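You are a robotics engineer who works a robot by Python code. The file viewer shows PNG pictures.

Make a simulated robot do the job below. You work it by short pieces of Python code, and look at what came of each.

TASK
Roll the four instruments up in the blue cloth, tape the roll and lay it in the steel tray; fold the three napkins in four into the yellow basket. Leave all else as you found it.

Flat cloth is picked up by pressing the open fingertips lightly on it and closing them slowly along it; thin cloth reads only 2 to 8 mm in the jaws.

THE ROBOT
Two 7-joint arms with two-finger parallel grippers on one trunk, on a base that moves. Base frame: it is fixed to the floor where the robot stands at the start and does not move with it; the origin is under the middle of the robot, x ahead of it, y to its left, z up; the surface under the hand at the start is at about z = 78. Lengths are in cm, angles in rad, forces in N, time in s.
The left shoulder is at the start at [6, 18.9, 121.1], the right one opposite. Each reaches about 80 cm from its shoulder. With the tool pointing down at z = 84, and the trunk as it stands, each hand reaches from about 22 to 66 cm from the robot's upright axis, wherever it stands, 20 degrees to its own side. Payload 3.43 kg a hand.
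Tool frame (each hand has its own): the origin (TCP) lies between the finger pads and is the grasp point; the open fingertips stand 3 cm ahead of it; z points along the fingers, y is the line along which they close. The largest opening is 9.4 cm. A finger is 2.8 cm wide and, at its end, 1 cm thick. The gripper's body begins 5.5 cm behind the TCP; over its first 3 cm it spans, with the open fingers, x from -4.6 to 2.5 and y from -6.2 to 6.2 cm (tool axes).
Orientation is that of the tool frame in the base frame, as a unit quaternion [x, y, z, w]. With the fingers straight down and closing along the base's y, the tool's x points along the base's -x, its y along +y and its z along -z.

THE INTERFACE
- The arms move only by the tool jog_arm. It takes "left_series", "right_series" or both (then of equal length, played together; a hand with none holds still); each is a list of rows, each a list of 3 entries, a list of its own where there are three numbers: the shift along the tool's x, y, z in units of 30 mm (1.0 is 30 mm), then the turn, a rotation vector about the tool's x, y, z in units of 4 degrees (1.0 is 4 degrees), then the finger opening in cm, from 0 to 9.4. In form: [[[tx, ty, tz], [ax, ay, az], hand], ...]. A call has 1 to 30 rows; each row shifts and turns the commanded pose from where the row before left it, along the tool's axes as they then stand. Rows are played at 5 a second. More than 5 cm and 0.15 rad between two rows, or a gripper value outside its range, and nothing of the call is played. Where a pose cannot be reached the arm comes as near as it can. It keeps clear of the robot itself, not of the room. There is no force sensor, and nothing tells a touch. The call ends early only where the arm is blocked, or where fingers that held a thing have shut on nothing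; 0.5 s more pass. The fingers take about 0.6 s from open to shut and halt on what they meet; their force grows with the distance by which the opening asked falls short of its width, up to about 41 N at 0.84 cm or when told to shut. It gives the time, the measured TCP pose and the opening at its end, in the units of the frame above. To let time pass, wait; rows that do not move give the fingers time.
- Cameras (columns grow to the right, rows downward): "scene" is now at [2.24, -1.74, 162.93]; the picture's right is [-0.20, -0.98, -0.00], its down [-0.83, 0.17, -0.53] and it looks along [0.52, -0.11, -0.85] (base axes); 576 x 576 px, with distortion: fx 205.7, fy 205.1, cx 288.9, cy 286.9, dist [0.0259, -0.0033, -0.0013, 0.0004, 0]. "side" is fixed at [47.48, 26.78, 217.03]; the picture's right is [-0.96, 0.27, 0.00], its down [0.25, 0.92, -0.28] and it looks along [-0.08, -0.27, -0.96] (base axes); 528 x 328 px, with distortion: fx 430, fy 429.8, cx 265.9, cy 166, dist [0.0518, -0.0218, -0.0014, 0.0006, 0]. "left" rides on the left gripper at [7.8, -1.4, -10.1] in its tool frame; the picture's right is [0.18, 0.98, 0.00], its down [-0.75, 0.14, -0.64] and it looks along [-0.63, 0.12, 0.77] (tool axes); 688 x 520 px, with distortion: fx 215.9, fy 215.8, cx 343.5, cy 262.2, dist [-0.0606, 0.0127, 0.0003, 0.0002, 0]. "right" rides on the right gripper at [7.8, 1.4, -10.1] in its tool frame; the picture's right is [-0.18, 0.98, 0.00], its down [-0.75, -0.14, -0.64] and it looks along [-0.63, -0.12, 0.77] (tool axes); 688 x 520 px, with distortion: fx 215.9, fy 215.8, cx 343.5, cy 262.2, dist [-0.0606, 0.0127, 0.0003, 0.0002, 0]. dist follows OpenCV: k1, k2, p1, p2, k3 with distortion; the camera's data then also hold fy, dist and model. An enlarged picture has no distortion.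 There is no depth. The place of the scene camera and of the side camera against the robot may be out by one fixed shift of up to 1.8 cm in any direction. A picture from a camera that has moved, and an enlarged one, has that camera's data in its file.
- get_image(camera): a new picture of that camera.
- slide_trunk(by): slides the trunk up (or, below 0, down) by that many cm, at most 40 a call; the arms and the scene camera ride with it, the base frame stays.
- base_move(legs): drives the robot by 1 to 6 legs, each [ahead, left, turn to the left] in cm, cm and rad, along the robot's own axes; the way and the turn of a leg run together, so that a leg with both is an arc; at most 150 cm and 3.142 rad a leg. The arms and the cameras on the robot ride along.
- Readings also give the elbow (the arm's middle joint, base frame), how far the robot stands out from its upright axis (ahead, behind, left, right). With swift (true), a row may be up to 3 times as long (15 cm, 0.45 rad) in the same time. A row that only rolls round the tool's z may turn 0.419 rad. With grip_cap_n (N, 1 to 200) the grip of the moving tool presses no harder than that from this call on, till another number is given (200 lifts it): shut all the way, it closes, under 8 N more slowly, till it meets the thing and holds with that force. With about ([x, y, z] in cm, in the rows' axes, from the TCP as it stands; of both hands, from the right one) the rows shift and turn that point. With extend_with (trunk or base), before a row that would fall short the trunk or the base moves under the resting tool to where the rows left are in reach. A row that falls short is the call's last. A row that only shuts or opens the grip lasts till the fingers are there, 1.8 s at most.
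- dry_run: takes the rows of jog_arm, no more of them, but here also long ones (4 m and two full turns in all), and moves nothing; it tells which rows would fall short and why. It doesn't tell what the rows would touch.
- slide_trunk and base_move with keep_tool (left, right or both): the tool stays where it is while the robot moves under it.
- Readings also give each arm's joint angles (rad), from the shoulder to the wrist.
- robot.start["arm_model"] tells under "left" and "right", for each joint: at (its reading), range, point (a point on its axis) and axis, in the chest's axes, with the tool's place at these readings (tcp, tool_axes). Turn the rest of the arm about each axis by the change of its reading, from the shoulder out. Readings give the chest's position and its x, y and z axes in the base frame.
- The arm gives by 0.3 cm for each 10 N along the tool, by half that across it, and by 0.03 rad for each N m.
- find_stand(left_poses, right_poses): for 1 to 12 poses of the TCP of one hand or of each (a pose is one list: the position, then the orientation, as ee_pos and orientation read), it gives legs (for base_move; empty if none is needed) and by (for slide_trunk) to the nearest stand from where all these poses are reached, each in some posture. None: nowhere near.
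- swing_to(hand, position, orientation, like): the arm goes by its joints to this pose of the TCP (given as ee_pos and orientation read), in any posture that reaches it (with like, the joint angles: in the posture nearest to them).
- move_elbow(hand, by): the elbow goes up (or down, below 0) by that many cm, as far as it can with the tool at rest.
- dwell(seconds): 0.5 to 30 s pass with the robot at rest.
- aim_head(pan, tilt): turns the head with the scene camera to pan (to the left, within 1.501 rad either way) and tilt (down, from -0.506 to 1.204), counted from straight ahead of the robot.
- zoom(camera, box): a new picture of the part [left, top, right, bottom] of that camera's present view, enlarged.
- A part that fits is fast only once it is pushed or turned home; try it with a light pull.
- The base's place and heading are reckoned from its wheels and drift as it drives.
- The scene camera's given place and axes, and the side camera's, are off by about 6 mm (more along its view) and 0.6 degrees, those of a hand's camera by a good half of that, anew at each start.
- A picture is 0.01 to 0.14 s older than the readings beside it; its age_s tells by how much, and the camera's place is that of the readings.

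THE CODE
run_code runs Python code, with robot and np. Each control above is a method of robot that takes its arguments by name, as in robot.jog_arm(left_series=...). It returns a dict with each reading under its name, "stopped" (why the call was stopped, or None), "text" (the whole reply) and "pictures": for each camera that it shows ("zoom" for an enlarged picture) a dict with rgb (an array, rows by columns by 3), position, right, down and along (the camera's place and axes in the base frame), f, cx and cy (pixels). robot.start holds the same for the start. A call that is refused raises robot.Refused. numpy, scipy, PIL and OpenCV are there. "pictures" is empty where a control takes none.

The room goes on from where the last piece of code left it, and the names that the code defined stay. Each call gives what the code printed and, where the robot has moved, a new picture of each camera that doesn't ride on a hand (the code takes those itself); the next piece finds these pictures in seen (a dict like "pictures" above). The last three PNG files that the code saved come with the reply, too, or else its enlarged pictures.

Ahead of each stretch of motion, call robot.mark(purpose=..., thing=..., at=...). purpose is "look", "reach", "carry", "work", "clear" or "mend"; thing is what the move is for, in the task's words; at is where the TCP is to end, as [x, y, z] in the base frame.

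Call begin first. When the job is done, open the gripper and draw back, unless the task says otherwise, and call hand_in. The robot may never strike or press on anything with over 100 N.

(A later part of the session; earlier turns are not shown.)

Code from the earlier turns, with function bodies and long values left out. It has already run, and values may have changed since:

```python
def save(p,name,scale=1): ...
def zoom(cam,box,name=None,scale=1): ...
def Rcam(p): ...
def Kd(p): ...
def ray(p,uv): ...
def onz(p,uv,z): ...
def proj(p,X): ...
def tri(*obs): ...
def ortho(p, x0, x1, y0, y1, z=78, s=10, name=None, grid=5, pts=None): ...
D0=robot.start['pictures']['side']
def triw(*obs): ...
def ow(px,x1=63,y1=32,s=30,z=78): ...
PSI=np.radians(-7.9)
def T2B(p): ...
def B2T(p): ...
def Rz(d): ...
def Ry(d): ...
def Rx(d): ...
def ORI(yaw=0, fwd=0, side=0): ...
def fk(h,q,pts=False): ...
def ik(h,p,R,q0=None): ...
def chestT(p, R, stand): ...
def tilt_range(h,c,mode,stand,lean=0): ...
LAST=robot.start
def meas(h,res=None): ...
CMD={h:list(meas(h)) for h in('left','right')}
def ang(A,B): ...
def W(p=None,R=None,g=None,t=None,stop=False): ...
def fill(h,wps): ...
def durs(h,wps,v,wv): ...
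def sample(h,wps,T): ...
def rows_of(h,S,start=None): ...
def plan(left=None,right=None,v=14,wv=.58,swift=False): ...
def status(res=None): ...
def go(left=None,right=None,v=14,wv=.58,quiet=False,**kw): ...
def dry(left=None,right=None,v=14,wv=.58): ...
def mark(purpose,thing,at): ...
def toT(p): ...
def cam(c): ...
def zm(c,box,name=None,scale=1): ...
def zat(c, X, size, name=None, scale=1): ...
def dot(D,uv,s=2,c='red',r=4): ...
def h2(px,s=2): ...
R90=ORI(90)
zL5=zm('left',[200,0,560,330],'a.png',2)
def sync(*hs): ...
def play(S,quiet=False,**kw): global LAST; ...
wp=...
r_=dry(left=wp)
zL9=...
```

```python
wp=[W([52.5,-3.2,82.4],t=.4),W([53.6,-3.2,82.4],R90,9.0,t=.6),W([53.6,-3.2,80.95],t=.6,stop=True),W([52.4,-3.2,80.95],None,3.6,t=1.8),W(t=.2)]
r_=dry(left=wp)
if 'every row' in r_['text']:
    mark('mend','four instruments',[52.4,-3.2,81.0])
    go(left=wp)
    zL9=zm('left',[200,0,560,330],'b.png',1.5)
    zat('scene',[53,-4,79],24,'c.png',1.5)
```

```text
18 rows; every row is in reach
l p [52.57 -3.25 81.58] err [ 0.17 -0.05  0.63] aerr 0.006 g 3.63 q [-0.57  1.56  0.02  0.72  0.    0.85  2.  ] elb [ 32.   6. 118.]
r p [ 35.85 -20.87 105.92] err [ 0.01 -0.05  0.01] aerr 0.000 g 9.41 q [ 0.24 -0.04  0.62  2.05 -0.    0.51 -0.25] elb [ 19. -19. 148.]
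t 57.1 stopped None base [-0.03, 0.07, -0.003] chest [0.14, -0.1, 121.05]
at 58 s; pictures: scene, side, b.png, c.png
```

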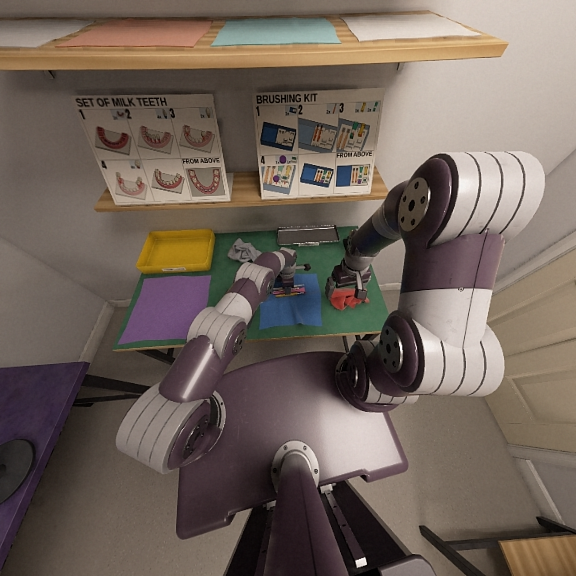

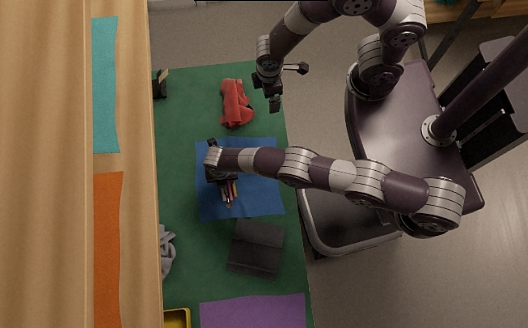

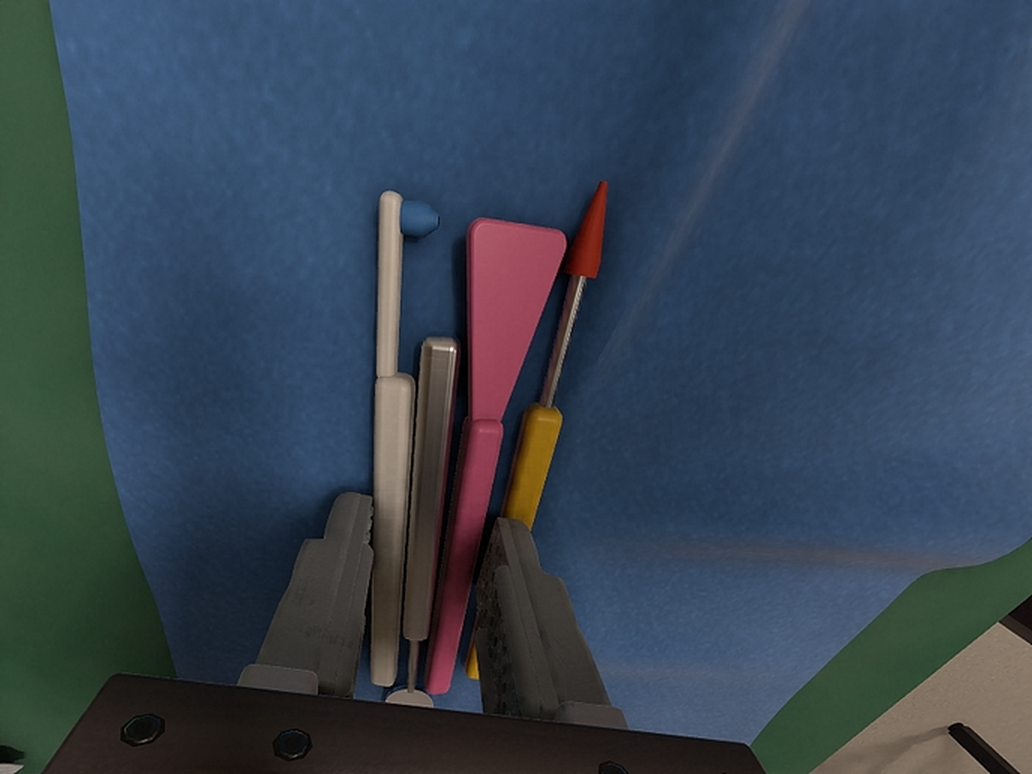

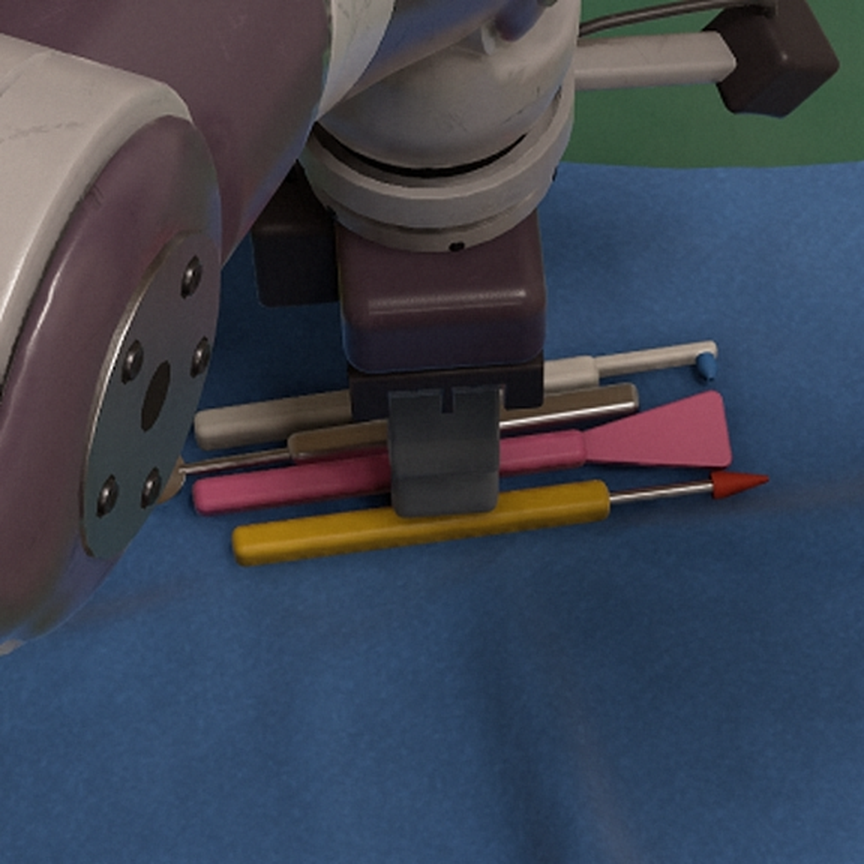

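```python
for z in (20,25,30,35): print(z,onz(zL5,h2((1030,525)),z).round(1),onz(zL5,h2((1203,195)),z).round(1),onz(toT(D0),(310,245),z).round(1))
def base_now(res=None):
    b=(res or LAST)['robot x, y, heading'];p=B2T([b[0],b[1],0]);return p[0],p[1],b[2]-PSI
def before_move(p,R,target):
    # pose now that becomes (p,R) once the base stands at target (u,v,heading)
    u,v,h=base_now();A=Rz(np.degrees(h-target[2]))
    return A@(np.array(p,float)-[target[0],target[1],0])+[u,v,0],A@R
def drive(target,**kw):
    global LAST
    u,v,h=base_now();d=Rz(-np.degrees(h))@[target[0]-u,target[1]-v,0];th=target[2]-h
    if abs(th)>1e-4:   # the leg is an arc
        a=np.sin(th)/th;b=(1-np.cos(th))/th;d[:2]=np.linalg.solve([[a,-b],[b,a]],d[:2])
    LAST=robot.base_move(legs=[[float(d[0]),float(d[1]),float(th)]],**kw)
    for hh in CMD: CMD[hh][0],CMD[hh][1],_=meas(hh)
    print('base now',np.round(base_now(),3),LAST['stopped']);status()
tg=(10,-4.5,0)
pl,Rl=before_move([60,6.0,88],ORI(90),tg);pr,Rr=before_move([60,-15.3,88],ORI(90),tg)
print(pl,pr)
wl=[W([52.5,-3.2,82.6],None,4.2,t=.4),W([52.4,-2.5,86.5],t=.6),W(pl,Rl,3.4,t=2.2)]
wr=[W(t=.4),W([37,-21,105],t=.6),W(pr,Rr,3.4,t=2.2)]
dry(left=wl,right=wr)
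```

```text
20 [-15.   10.9  20. ] [-10.8 -16.5  20. ] [20.9 15.1 20. ]
25 [-11.3  11.4  25. ] [ -7.5 -14.3  25. ] [21.4 15.5 25. ]
30 [-7.7 11.9 30. ] [ -4.1 -12.   30. ] [22. 16. 30.]
35 [-4.  12.4 35. ] [-0.7 -9.7 35. ] [22.6 16.5 35. ]
[48.09457031 17.19346457 88.        ] [50.95883251 -3.91307475 88.        ]
18 rows; every row is in reach
at 58 s; pictures: scene, side
```

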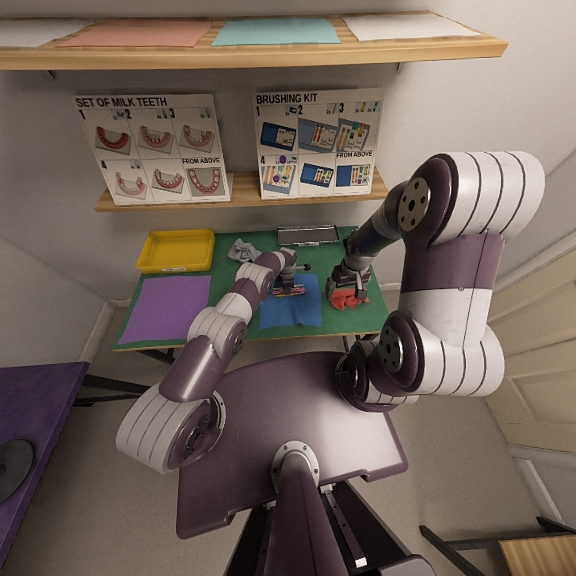

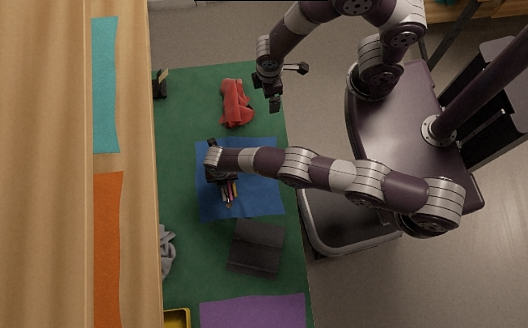

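```python
mark('reach','blue cloth',[60,6,88])
go(left=wl,right=wr)
drive(tg)
Lc=cam('left');Rc=cam('right')
ortho(Lc,28,72,-28,22,z=77.8,s=20,name='a.png',grid=2)
ortho(Rc,28,72,-28,22,z=77.8,s=20,name='b.png',grid=2)
zs=zat('scene',[50,-4,78],60);ortho(zs,28,72,-28,22,z=78.3,s=20,name='c.png',grid=2)
```

```text
l p [48.   17.3  88.03] err [-0.1   0.11  0.03] aerr 0.003 g 3.33 q [-0.19  0.96  0.33  1.39 -0.    0.46  1.76] elb [ 33.  18. 131.]
r p [50.81 -3.84 88.09] err [-0.15  0.07  0.09] aerr 0.003 g 3.4 q [-0.18  0.86  0.54  1.24 -0.    0.5  -1.38] elb [ 35.  -9. 131.]
t 62.2 stopped None base [-0.04, 0.07, -0.003] chest [0.31, 0.01, 121.05]
base now [ 1.0036e+01 -4.7360e+00  6.0000e-03] None
l p [59.9   6.25 88.04] err [0. 0. 0.] aerr 0.000 g 3.33 q [-0.19  0.96  0.33  1.4  -0.    0.46  1.76] elb [ 45.   9. 131.]
r p [ 59.88 -15.06  88.15] err [0. 0. 0.] aerr 0.000 g 3.4 q [-0.18  0.86  0.54  1.24 -0.    0.5  -1.38] elb [ 44. -18. 131.]
t 64.0 stopped None base [9.29, -6.07, -0.132] chest [9.63, -5.81, 121.06]
at 64 s; pictures: scene, side, a.png, b.png, c.png
```

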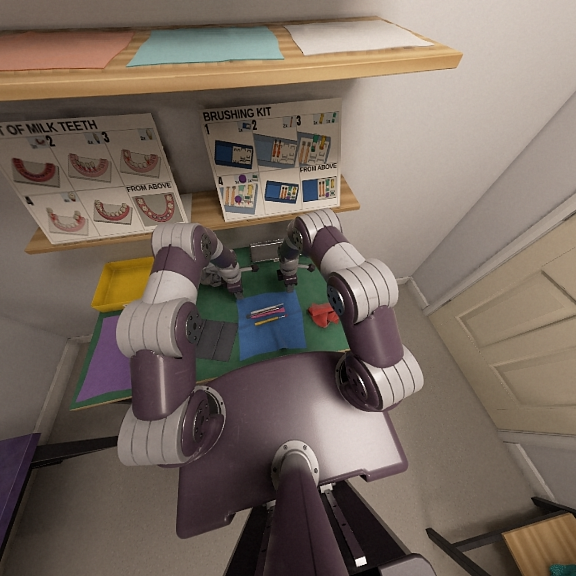

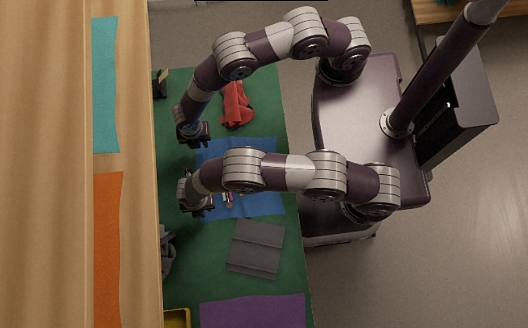

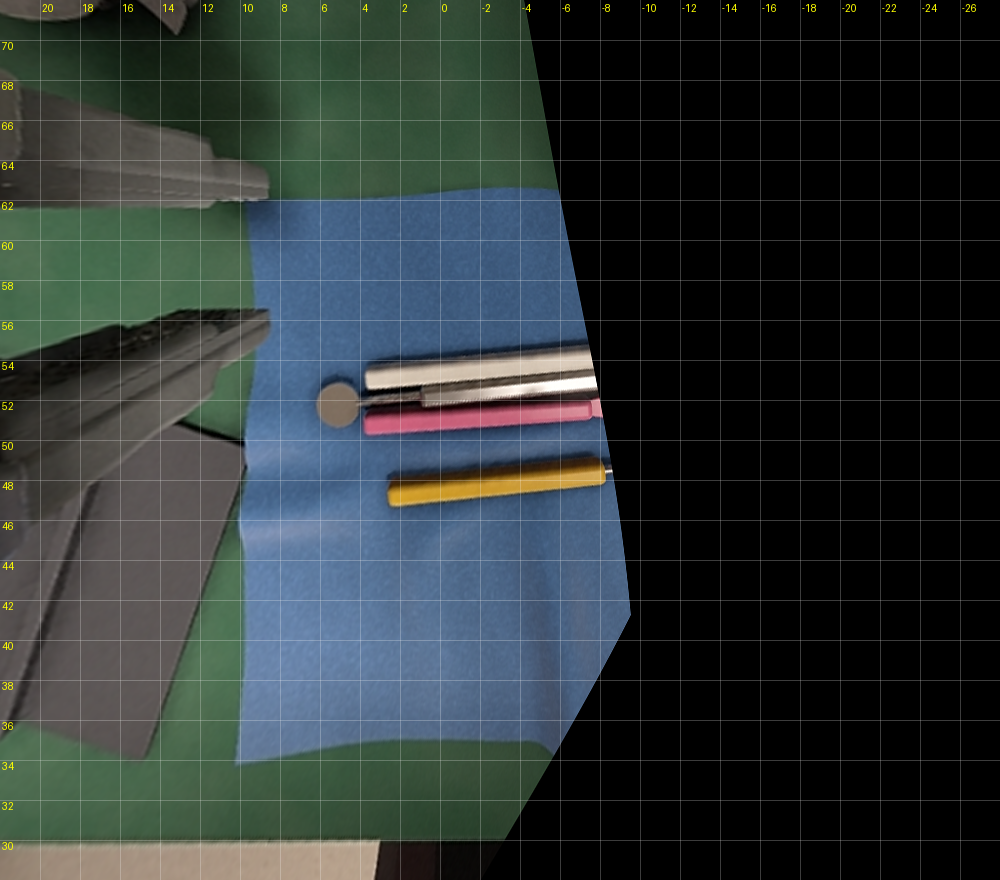

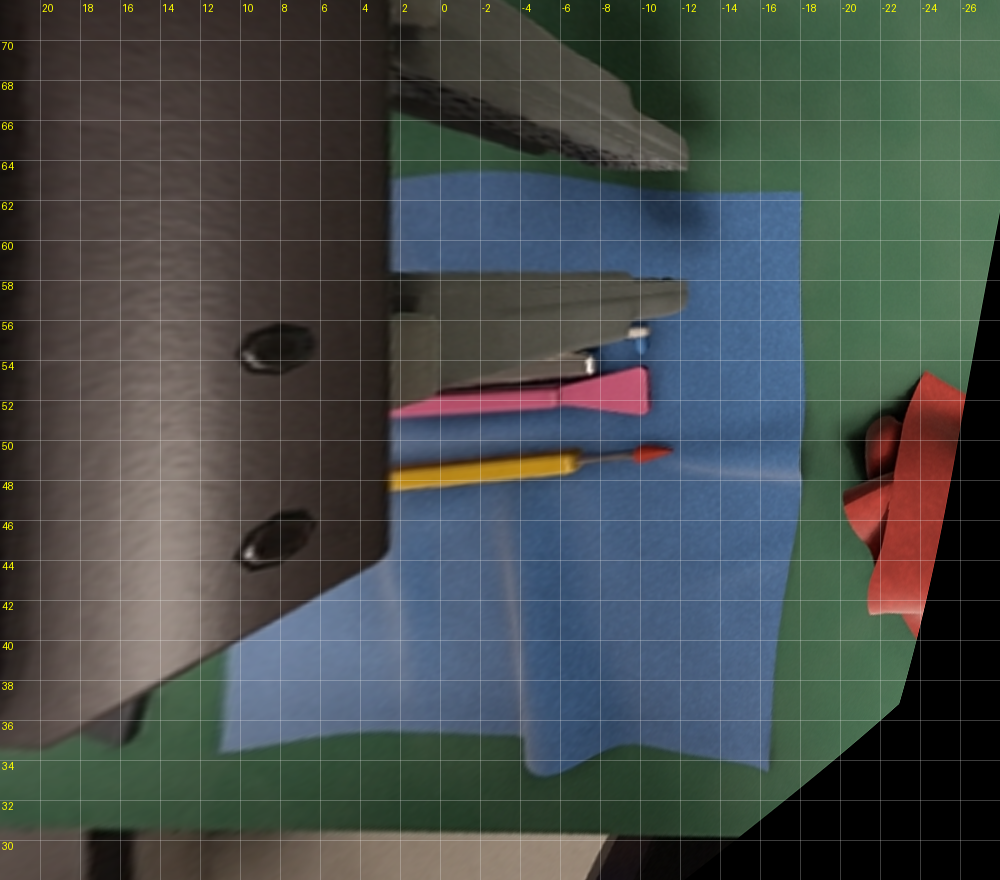

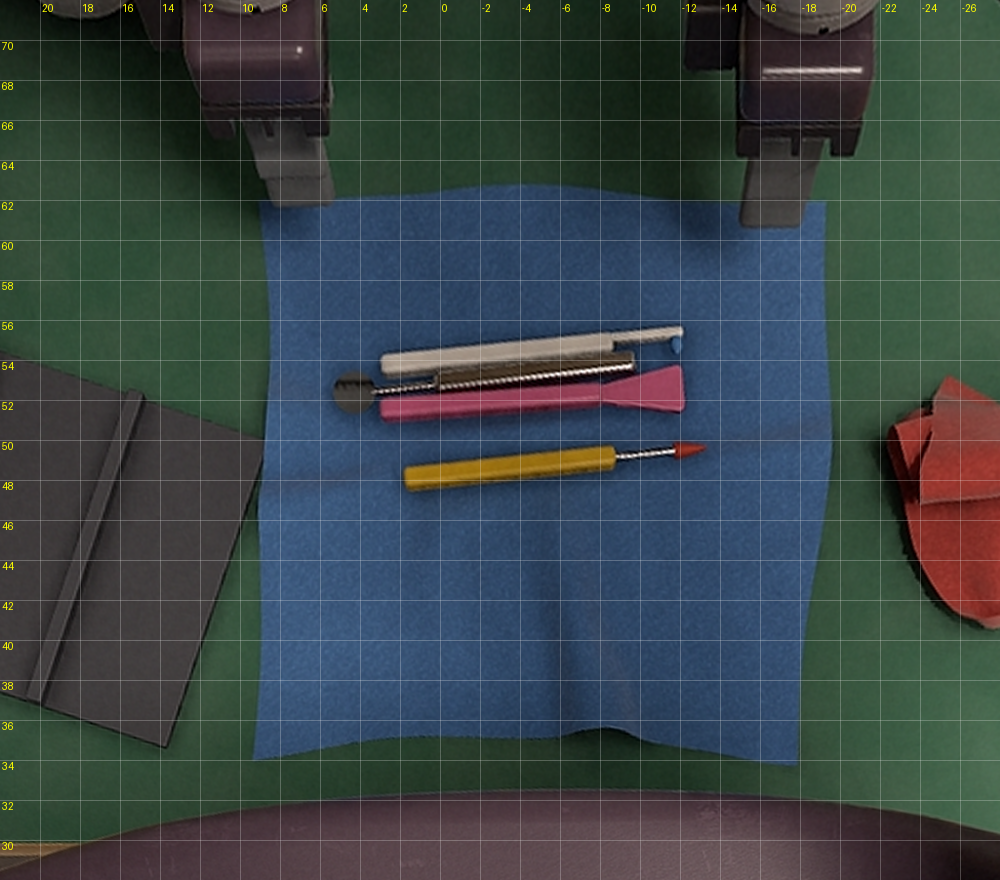

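```python
mark('mend','yellow instrument',[53,-3,81])
go(left=[W([51.0,-2.0,86],ORI(92),8.8,t=1.0),W([50.9,-3,82.6],t=.8)],quiet=True)
p_=cam('left');ortho(p_,42,64,-20,10,z=78.6,s=30,name='a.png',grid=1);status()
```

```text
l p [50.95 -2.99 82.58] err [ 0.05  0.01 -0.02] aerr 0.007 g 8.84 q [-0.47  0.98  0.46  1.48 -0.02  0.22  2.1 ] elb [ 42.   1. 129.]
r p [ 59.91 -15.1   88.1 ] err [ 0.04 -0.04 -0.05] aerr 0.000 g 3.4 q [-0.18  0.86  0.54  1.24 -0.    0.5  -1.38] elb [ 44. -18. 131.]
t 66.2 stopped None base [9.28, -6.06, -0.132] chest [9.62, -5.86, 121.06]
at 66 s; pictures: scene, side, a.png
```

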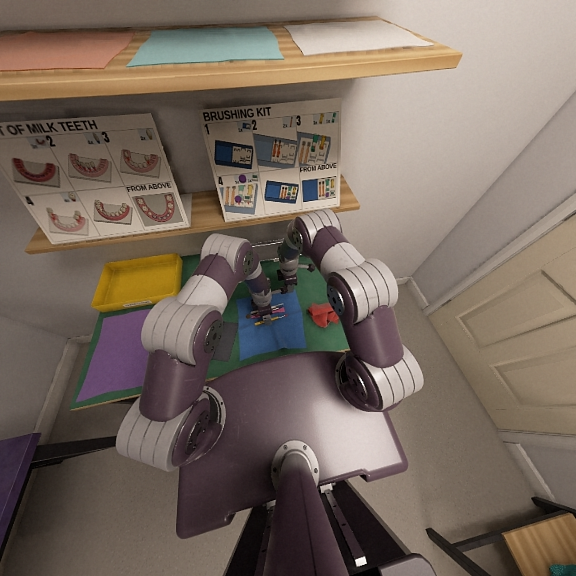

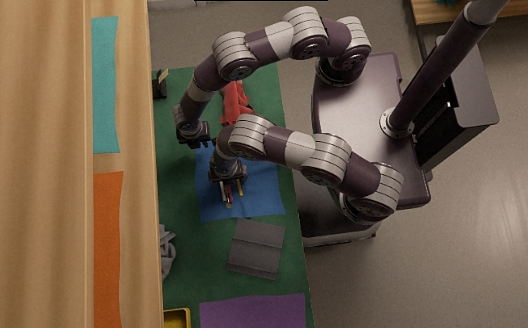

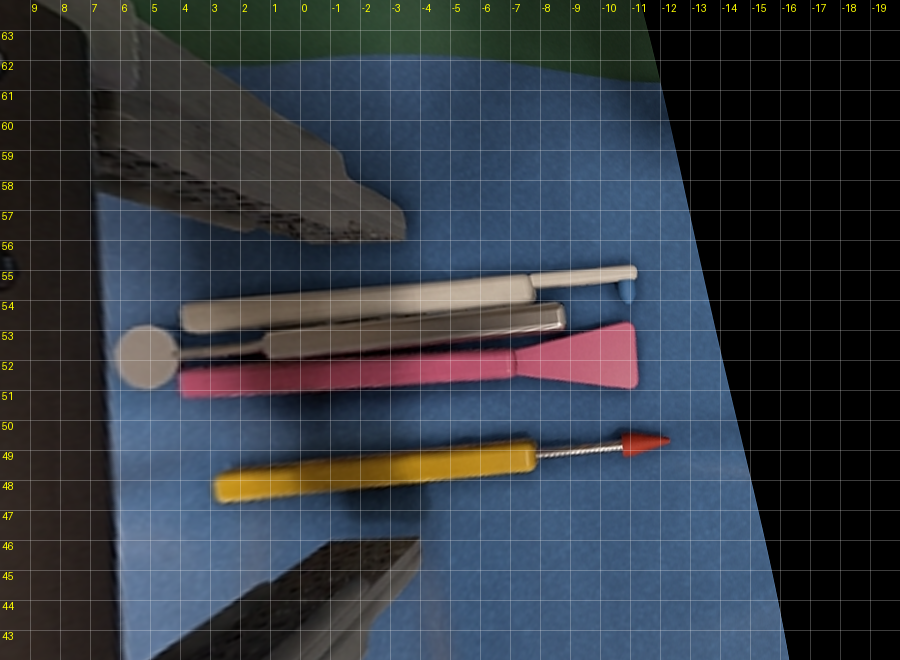

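```python
go(left=[W([50.9,-3,81.05],t=.6)])
if meas('left')[0][2]<81.25:
    go(left=[W([52.65,-3,81.05],ORI(91),4.2,t=1.8),W(t=.4)])
p_=cam('left');ortho(p_,42,64,-20,10,z=78.6,s=30,name='a.png',grid=1)
save(cam('right'),'b.png',1.5)
```

```text
l p [50.92 -3.   81.07] err [ 0.02 -0.    0.02] aerr 0.007 g 8.84 q [-0.47  1.02  0.46  1.45 -0.02  0.21  2.1 ] elb [ 42.   1. 127.]
r p [ 59.92 -15.1   88.1 ] err [ 0.05 -0.03 -0.05] aerr 0.000 g 3.4 q [-0.18  0.86  0.54  1.24 -0.    0.5  -1.38] elb [ 44. -18. 131.]
t 67.0 stopped None base [9.28, -6.06, -0.132] chest [9.63, -5.89, 121.06]
l p [52.63 -3.04 80.97] err [-0.02 -0.04 -0.08] aerr 0.009 g 4.36 q [-0.45  1.05  0.43  1.4  -0.02  0.25  2.05] elb [ 43.   2. 127.]
r p [ 59.96 -15.13  88.21] err [ 0.08 -0.07  0.06] aerr 0.008 g 3.4 q [-0.18  0.86  0.53  1.24  0.01  0.52 -1.4 ] elb [ 44. -18. 131.]
t 69.3 stopped None base [9.28, -6.06, -0.132] chest [9.63, -5.89, 121.06]
at 69 s; pictures: scene, side, a.png, b.png
```

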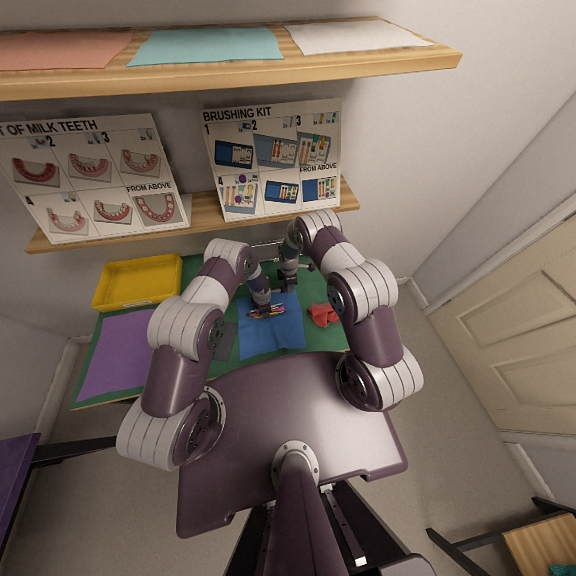

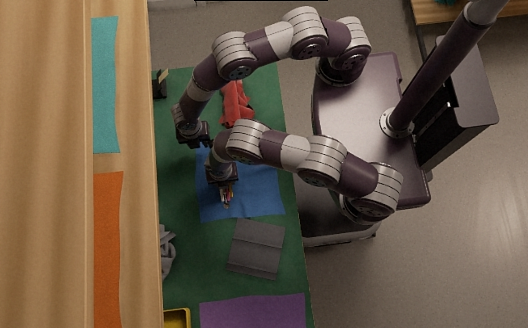

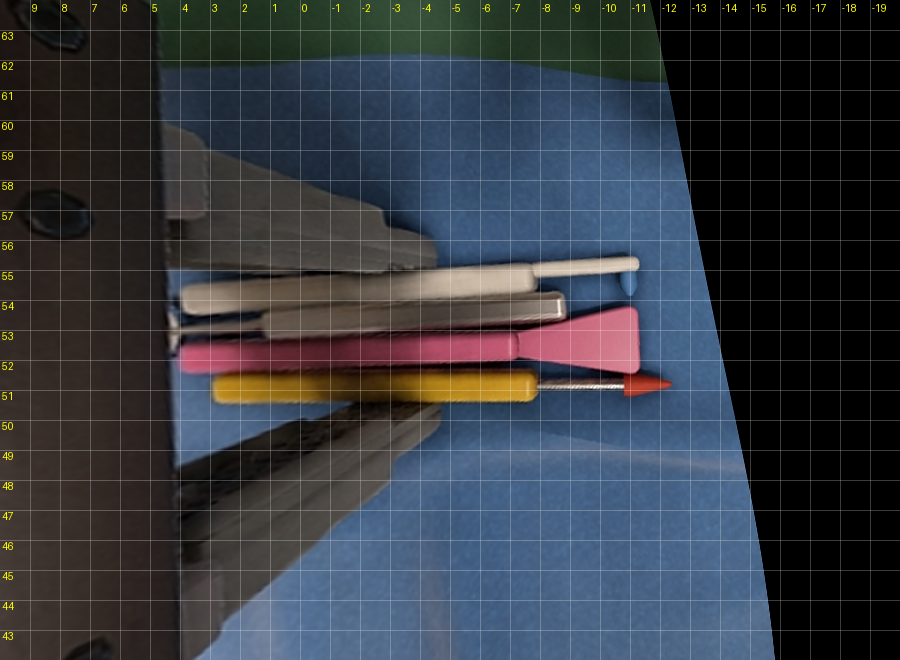

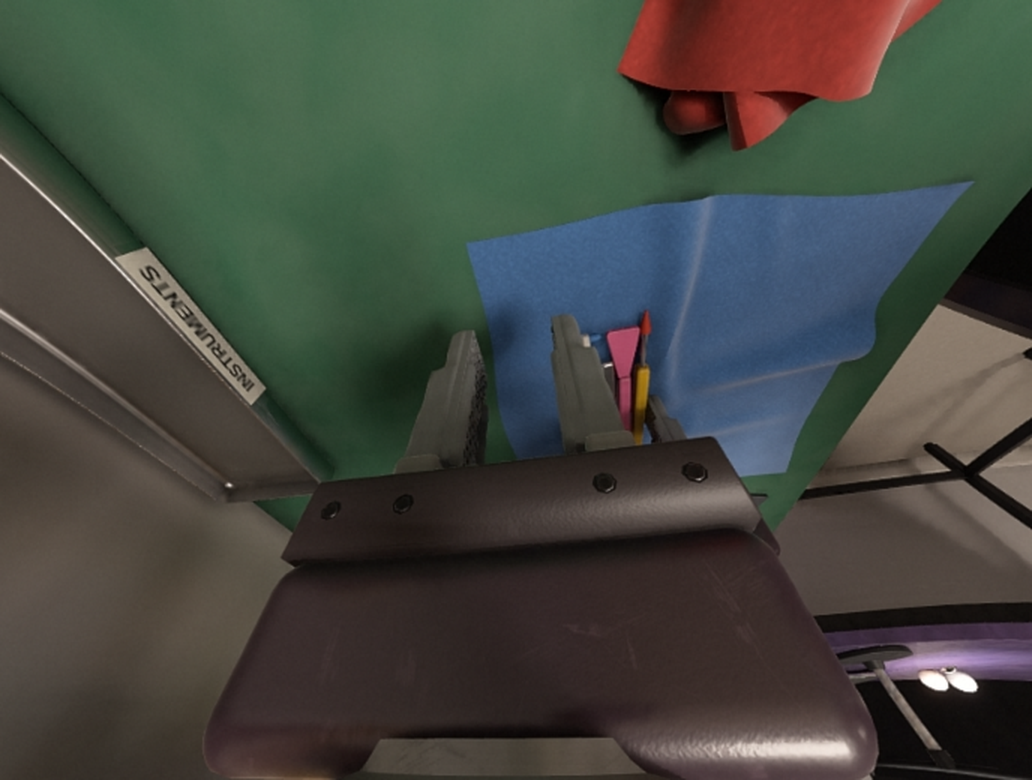

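```python
mark('reach','blue cloth',[59.8,6.5,80.5])
go(left=[W([52.6,-2.8,81.1],None,4.7,t=.4),W([52.6,-1.2,83.5],t=.6),W([59.8,6.5,83],R90,3.2,t=1.2),W([59.8,6.5,81.6],t=.6)],
   right=[W([60.6,-16.5,88],t=.4),W([60.6,-17,87],t=.6),W([60.1,-15.2,83],R90,3.2,t=1.2),W([60.1,-15.2,82.0],t=.6)])
ortho(cam('left'),46,68,-8,16,z=77.7,s=30,name='a.png',grid=1)
ortho(cam('right'),46,68,-26,-2,z=78.2,s=30,name='b.png',grid=1)
```

```text
l p [59.89  6.42 81.55] err [ 0.09 -0.08 -0.05] aerr 0.007 g 3.14 q [-0.18  1.13  0.35  1.25  0.    0.4   1.76] elb [ 46.   9. 126.]
r p [ 60.16 -15.22  82.03] err [ 0.06 -0.02  0.03] aerr 0.005 g 3.1 q [-0.18  1.05  0.53  1.11 -0.    0.46 -1.39] elb [ 45. -18. 126.]
t 73.3 stopped None base [9.28, -6.06, -0.132] chest [9.66, -5.85, 121.06]
at 73 s; pictures: scene, side, a.png, b.png
```

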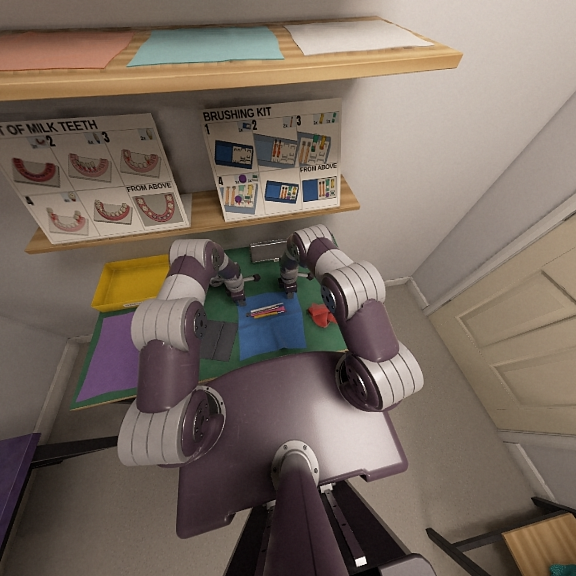

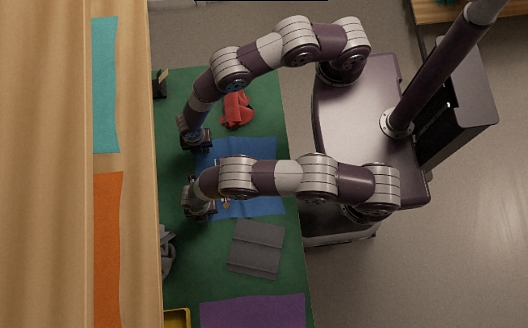

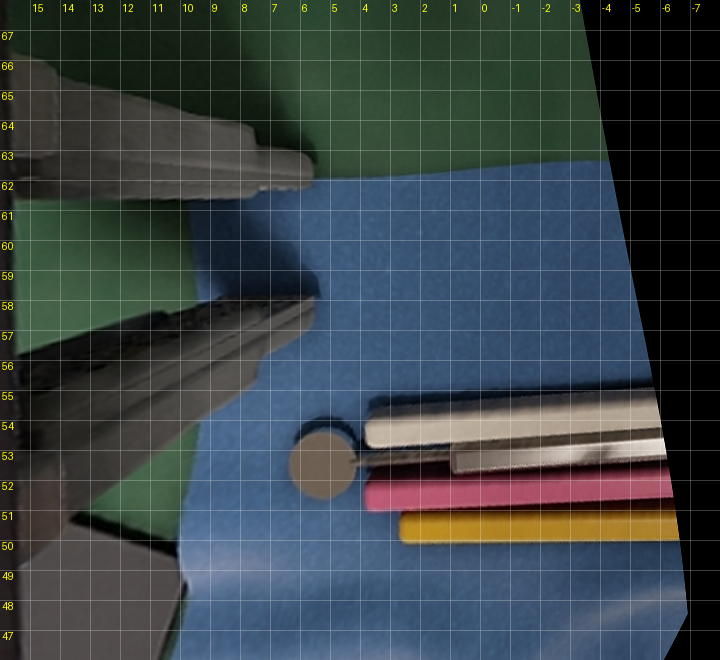

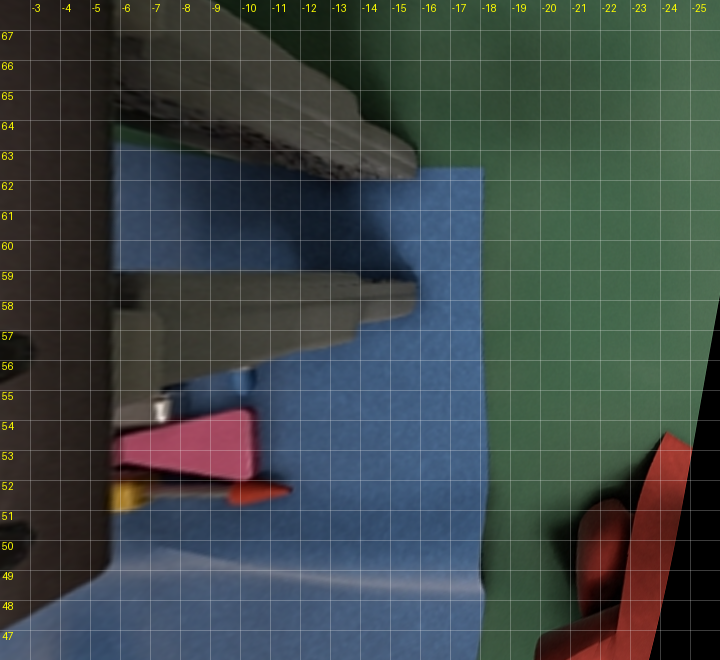

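```python
go(left=[W([59.5,6.5,80.4],t=.6),W(t=.2)],right=[W([59.8,-15.2,80.8],t=.6),W(t=.2)])
```

```text
l p [59.57  6.37 80.78] err [ 0.07 -0.13  0.38] aerr 0.007 g 3.14 q [-0.19  1.16  0.35  1.23  0.    0.39  1.76] elb [ 46.   9. 125.]
r p [ 60.09 -15.27  81.74] err [ 0.29 -0.07  0.94] aerr 0.007 g 3.1 q [-0.18  1.06  0.53  1.1  -0.    0.44 -1.38] elb [ 45. -18. 125.]
t 74.2 stopped None base [9.28, -6.07, -0.132] chest [9.37, -5.8, 121.12]
at 74 s; pictures: scene, side
```

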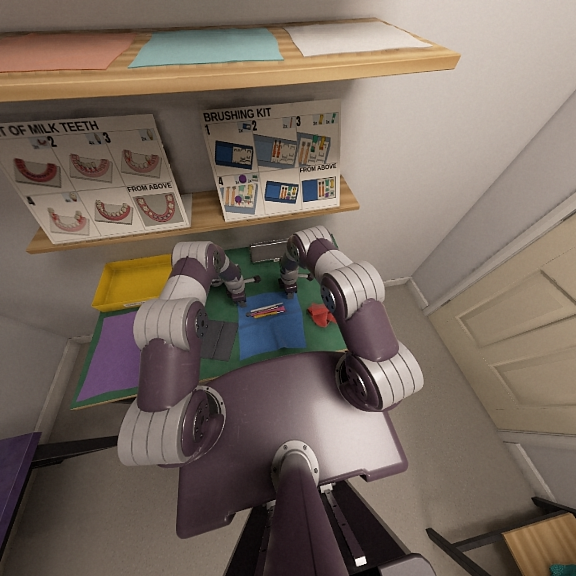

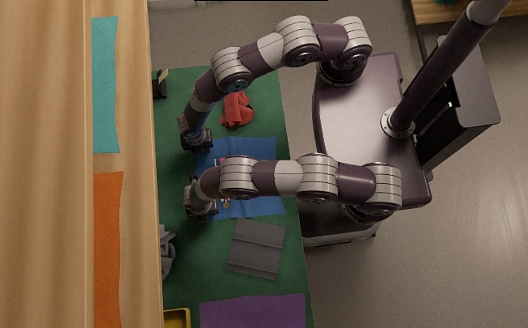

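```python
ZC={'left':80.78,'right':81.74}
mark('work','blue cloth',[58.2,6.5,80.6])
go(left=[W([59.5,6.45,80.53],t=.4,stop=True),W([58.4,6.45,80.53],None,0.8,t=1.2),W(g=0,t=.4),W(t=.4)],
   right=[W([59.95,-15.2,81.49],t=.4,stop=True),W([58.85,-15.2,81.49],None,0.8,t=1.2),W(g=0,t=.4),W(t=.4)])
zm('left',[200,80,480,360],'a.png',1);zm('right',[200,80,480,360],'b.png',1)
zat('scene',[55,-4,79],36,'c.png',1.5)
```

```text
l p [58.52  6.33 80.76] err [ 0.12 -0.12  0.23] aerr 0.003 g 0.17 q [-0.19  1.13  0.38  1.28 -0.    0.35  1.77] elb [ 46.   9. 125.]
r p [ 59.01 -15.23  81.72] err [ 0.16 -0.03  0.23] aerr 0.008 g 0.59 q [-0.18  1.02  0.56  1.15 -0.    0.4  -1.38] elb [ 45. -18. 126.]
t 82.4 stopped None base [9.28, -6.06, -0.132] chest [9.55, -5.81, 121.07]
at 82 s; pictures: scene, side, a.png, b.png, c.png
```

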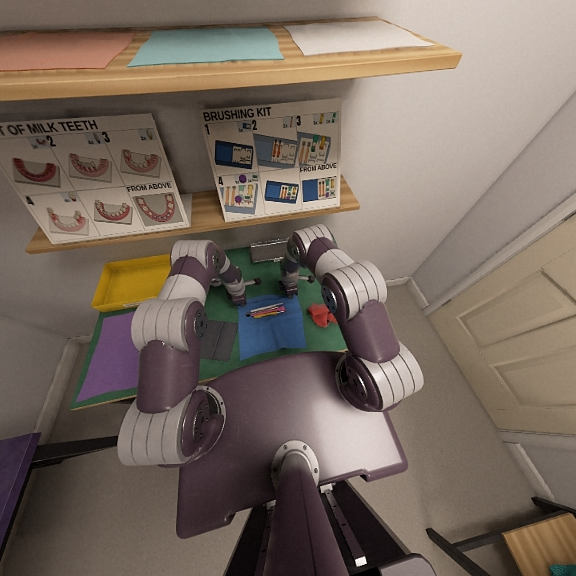

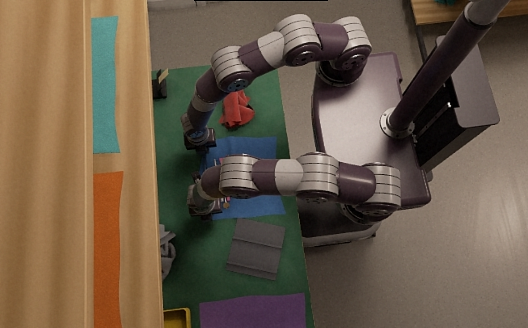

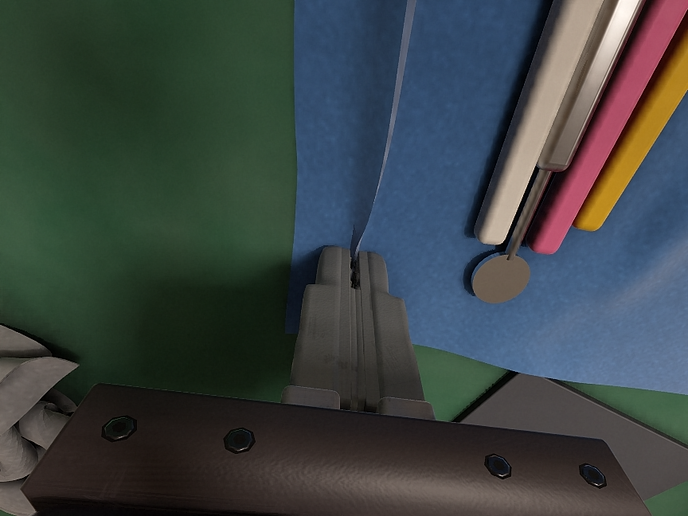

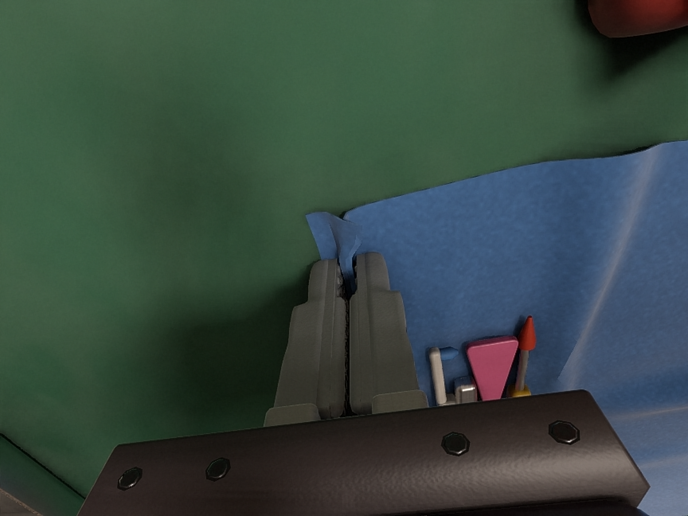

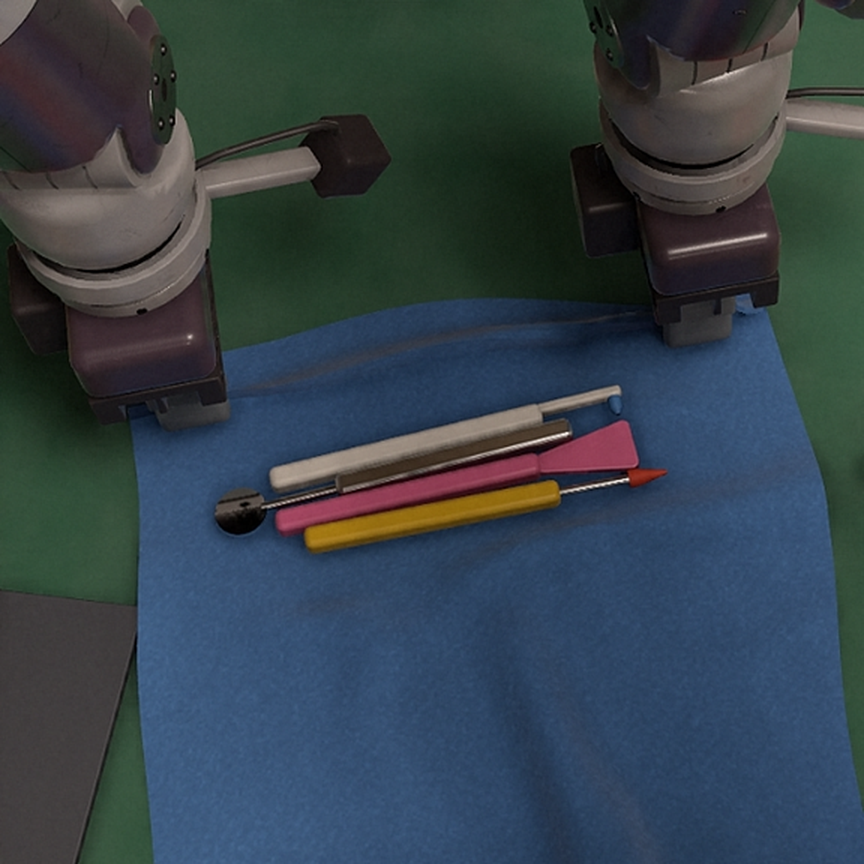

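```python
def both(f):  # f(hand)-> waypoints
    return dict(left=f('left'),right=f('right'))
V={'left':6.55,'right':-15.4};DU={'left':0,'right':.45}
mark('work','blue cloth',[50.3,6.5,82.4])
go(**both(lambda h:[W([u+DU[h],V[h],ZC[h]+dz],t=t) for u,dz,t in[(57.7,1.8,.6),(55.8,3.0,.6),(53,2.8,.8),(50.3,1.7,.8)]]))
zm('left',[140,0,520,360],'a.png',1.3);zm('right',[200,80,520,400],'b.png',1.3)
zat('scene',[52,-4,79],36,'c.png',1.5)
```

```text
l p [50.34  6.38 82.48] err [ 0.04 -0.17  0.  ] aerr 0.003 g 0.17 q [-0.24  0.9   0.55  1.59 -0.01  0.11  1.81] elb [ 44.   8. 130.]
r p [ 50.8  -15.38  83.49] err [0.05 0.02 0.05] aerr 0.004 g 0.2 q [-0.22  0.76  0.74  1.45  0.    0.18 -1.35] elb [ 42. -17. 130.]
t 85.7 stopped None base [9.28, -6.06, -0.132] chest [9.58, -5.81, 121.07]
at 86 s; pictures: scene, side, a.png, b.png, c.png
```

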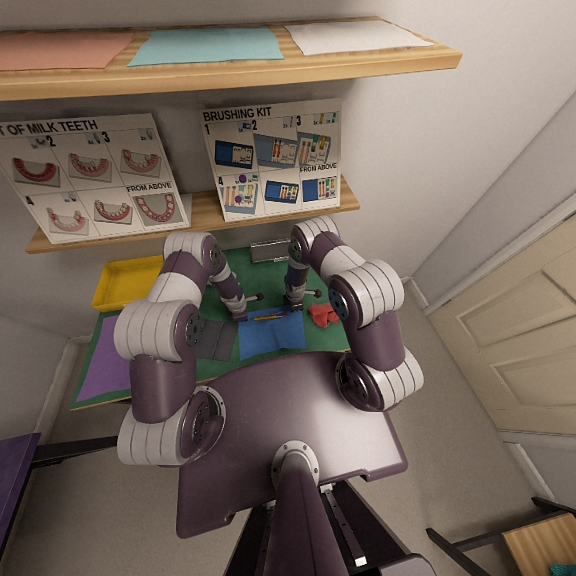

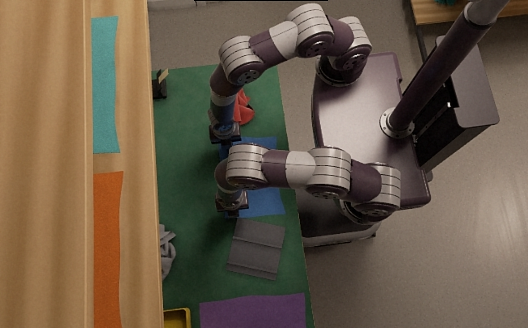

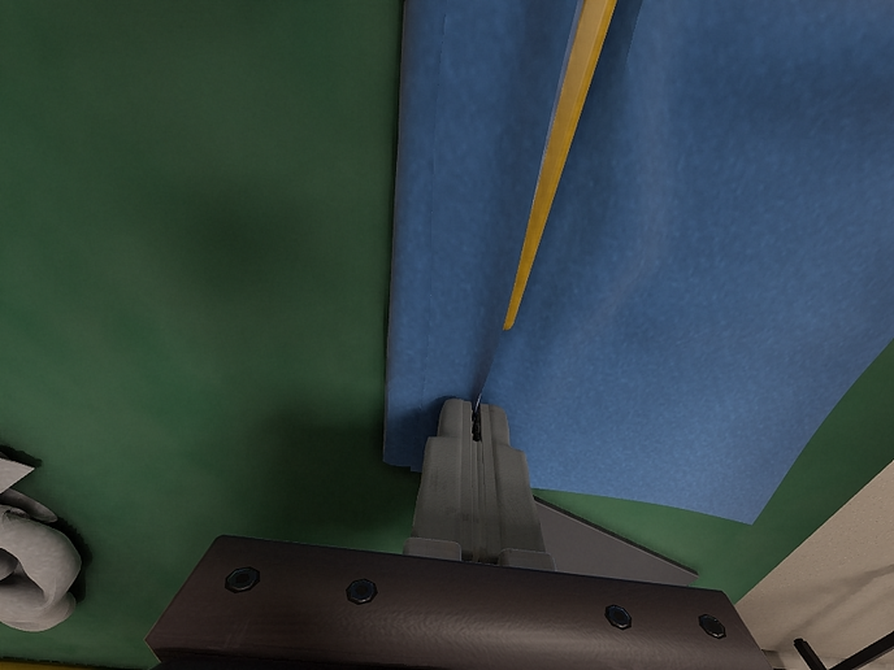

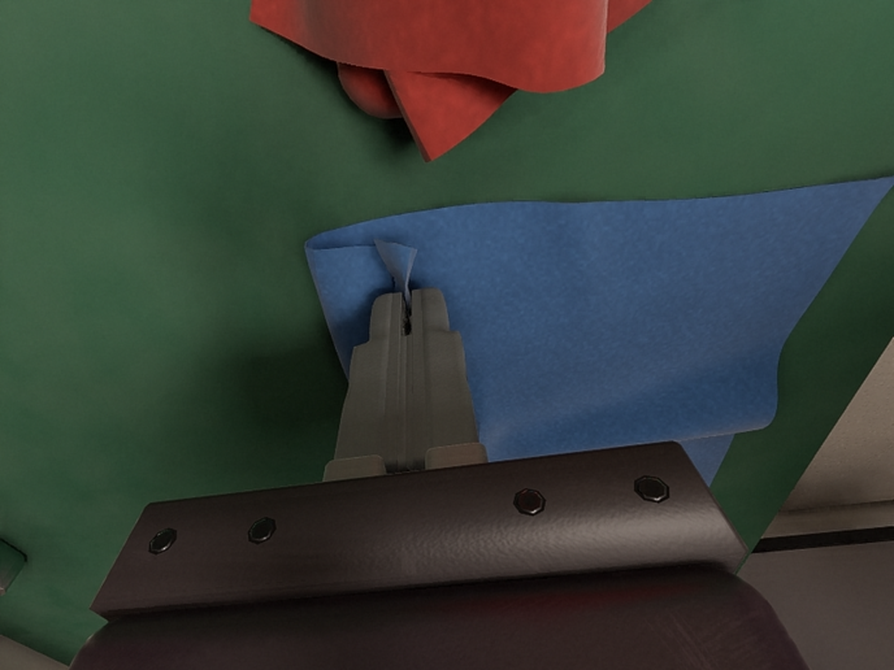

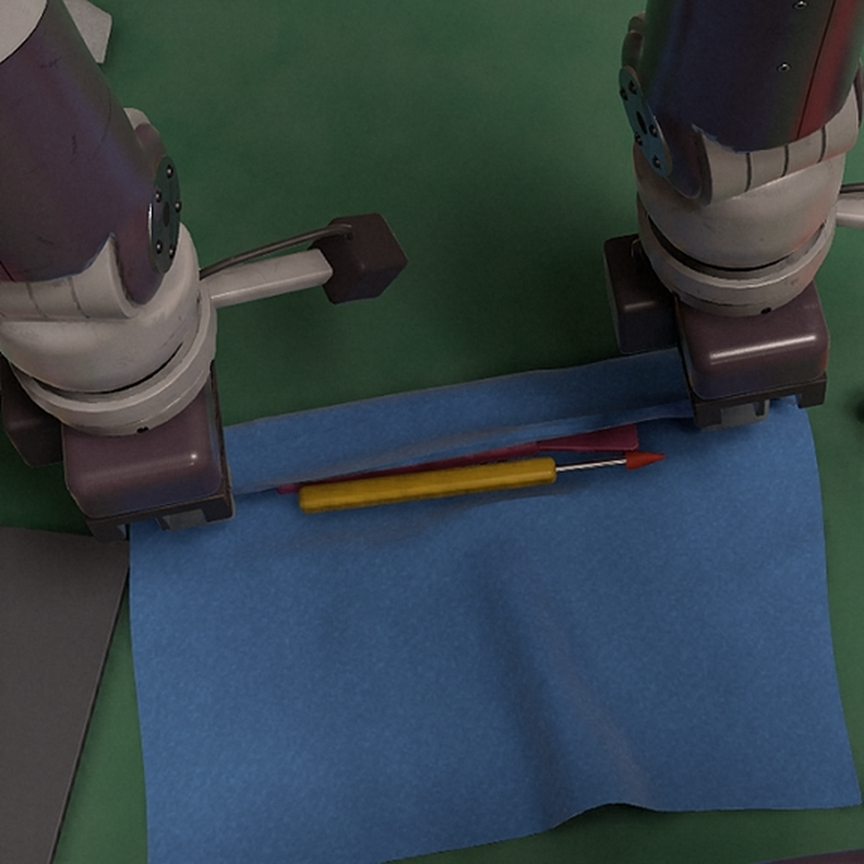

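```python
def views(c,size=40,x=None,y=None,z=78.3,s=25,grid=2,cams=('scene','side'),names='abc'):
    x=x or (c[0]-size/2,c[0]+size/2);y=y or (c[1]-size/2,c[1]+size/2);out={}
    for cn,n in zip(cams,names):
        p=zat(cn,[c[0],c[1],z],size*1.15) if cn in('scene','side') else cam(cn)
        ortho(p,*x,*y,z=z+{'scene':.2,'side':.2,'left':-.5,'right':.4}[cn],s=s,grid=grid,name=n+'.png');out[cn]=p
    return out
vv=views([47,-4],36,x=(32,60),z=79,s=30,grid=1,cams=('scene','side','left'))
```

```text
at 86 s; pictures: a.png, b.png, c.png
```

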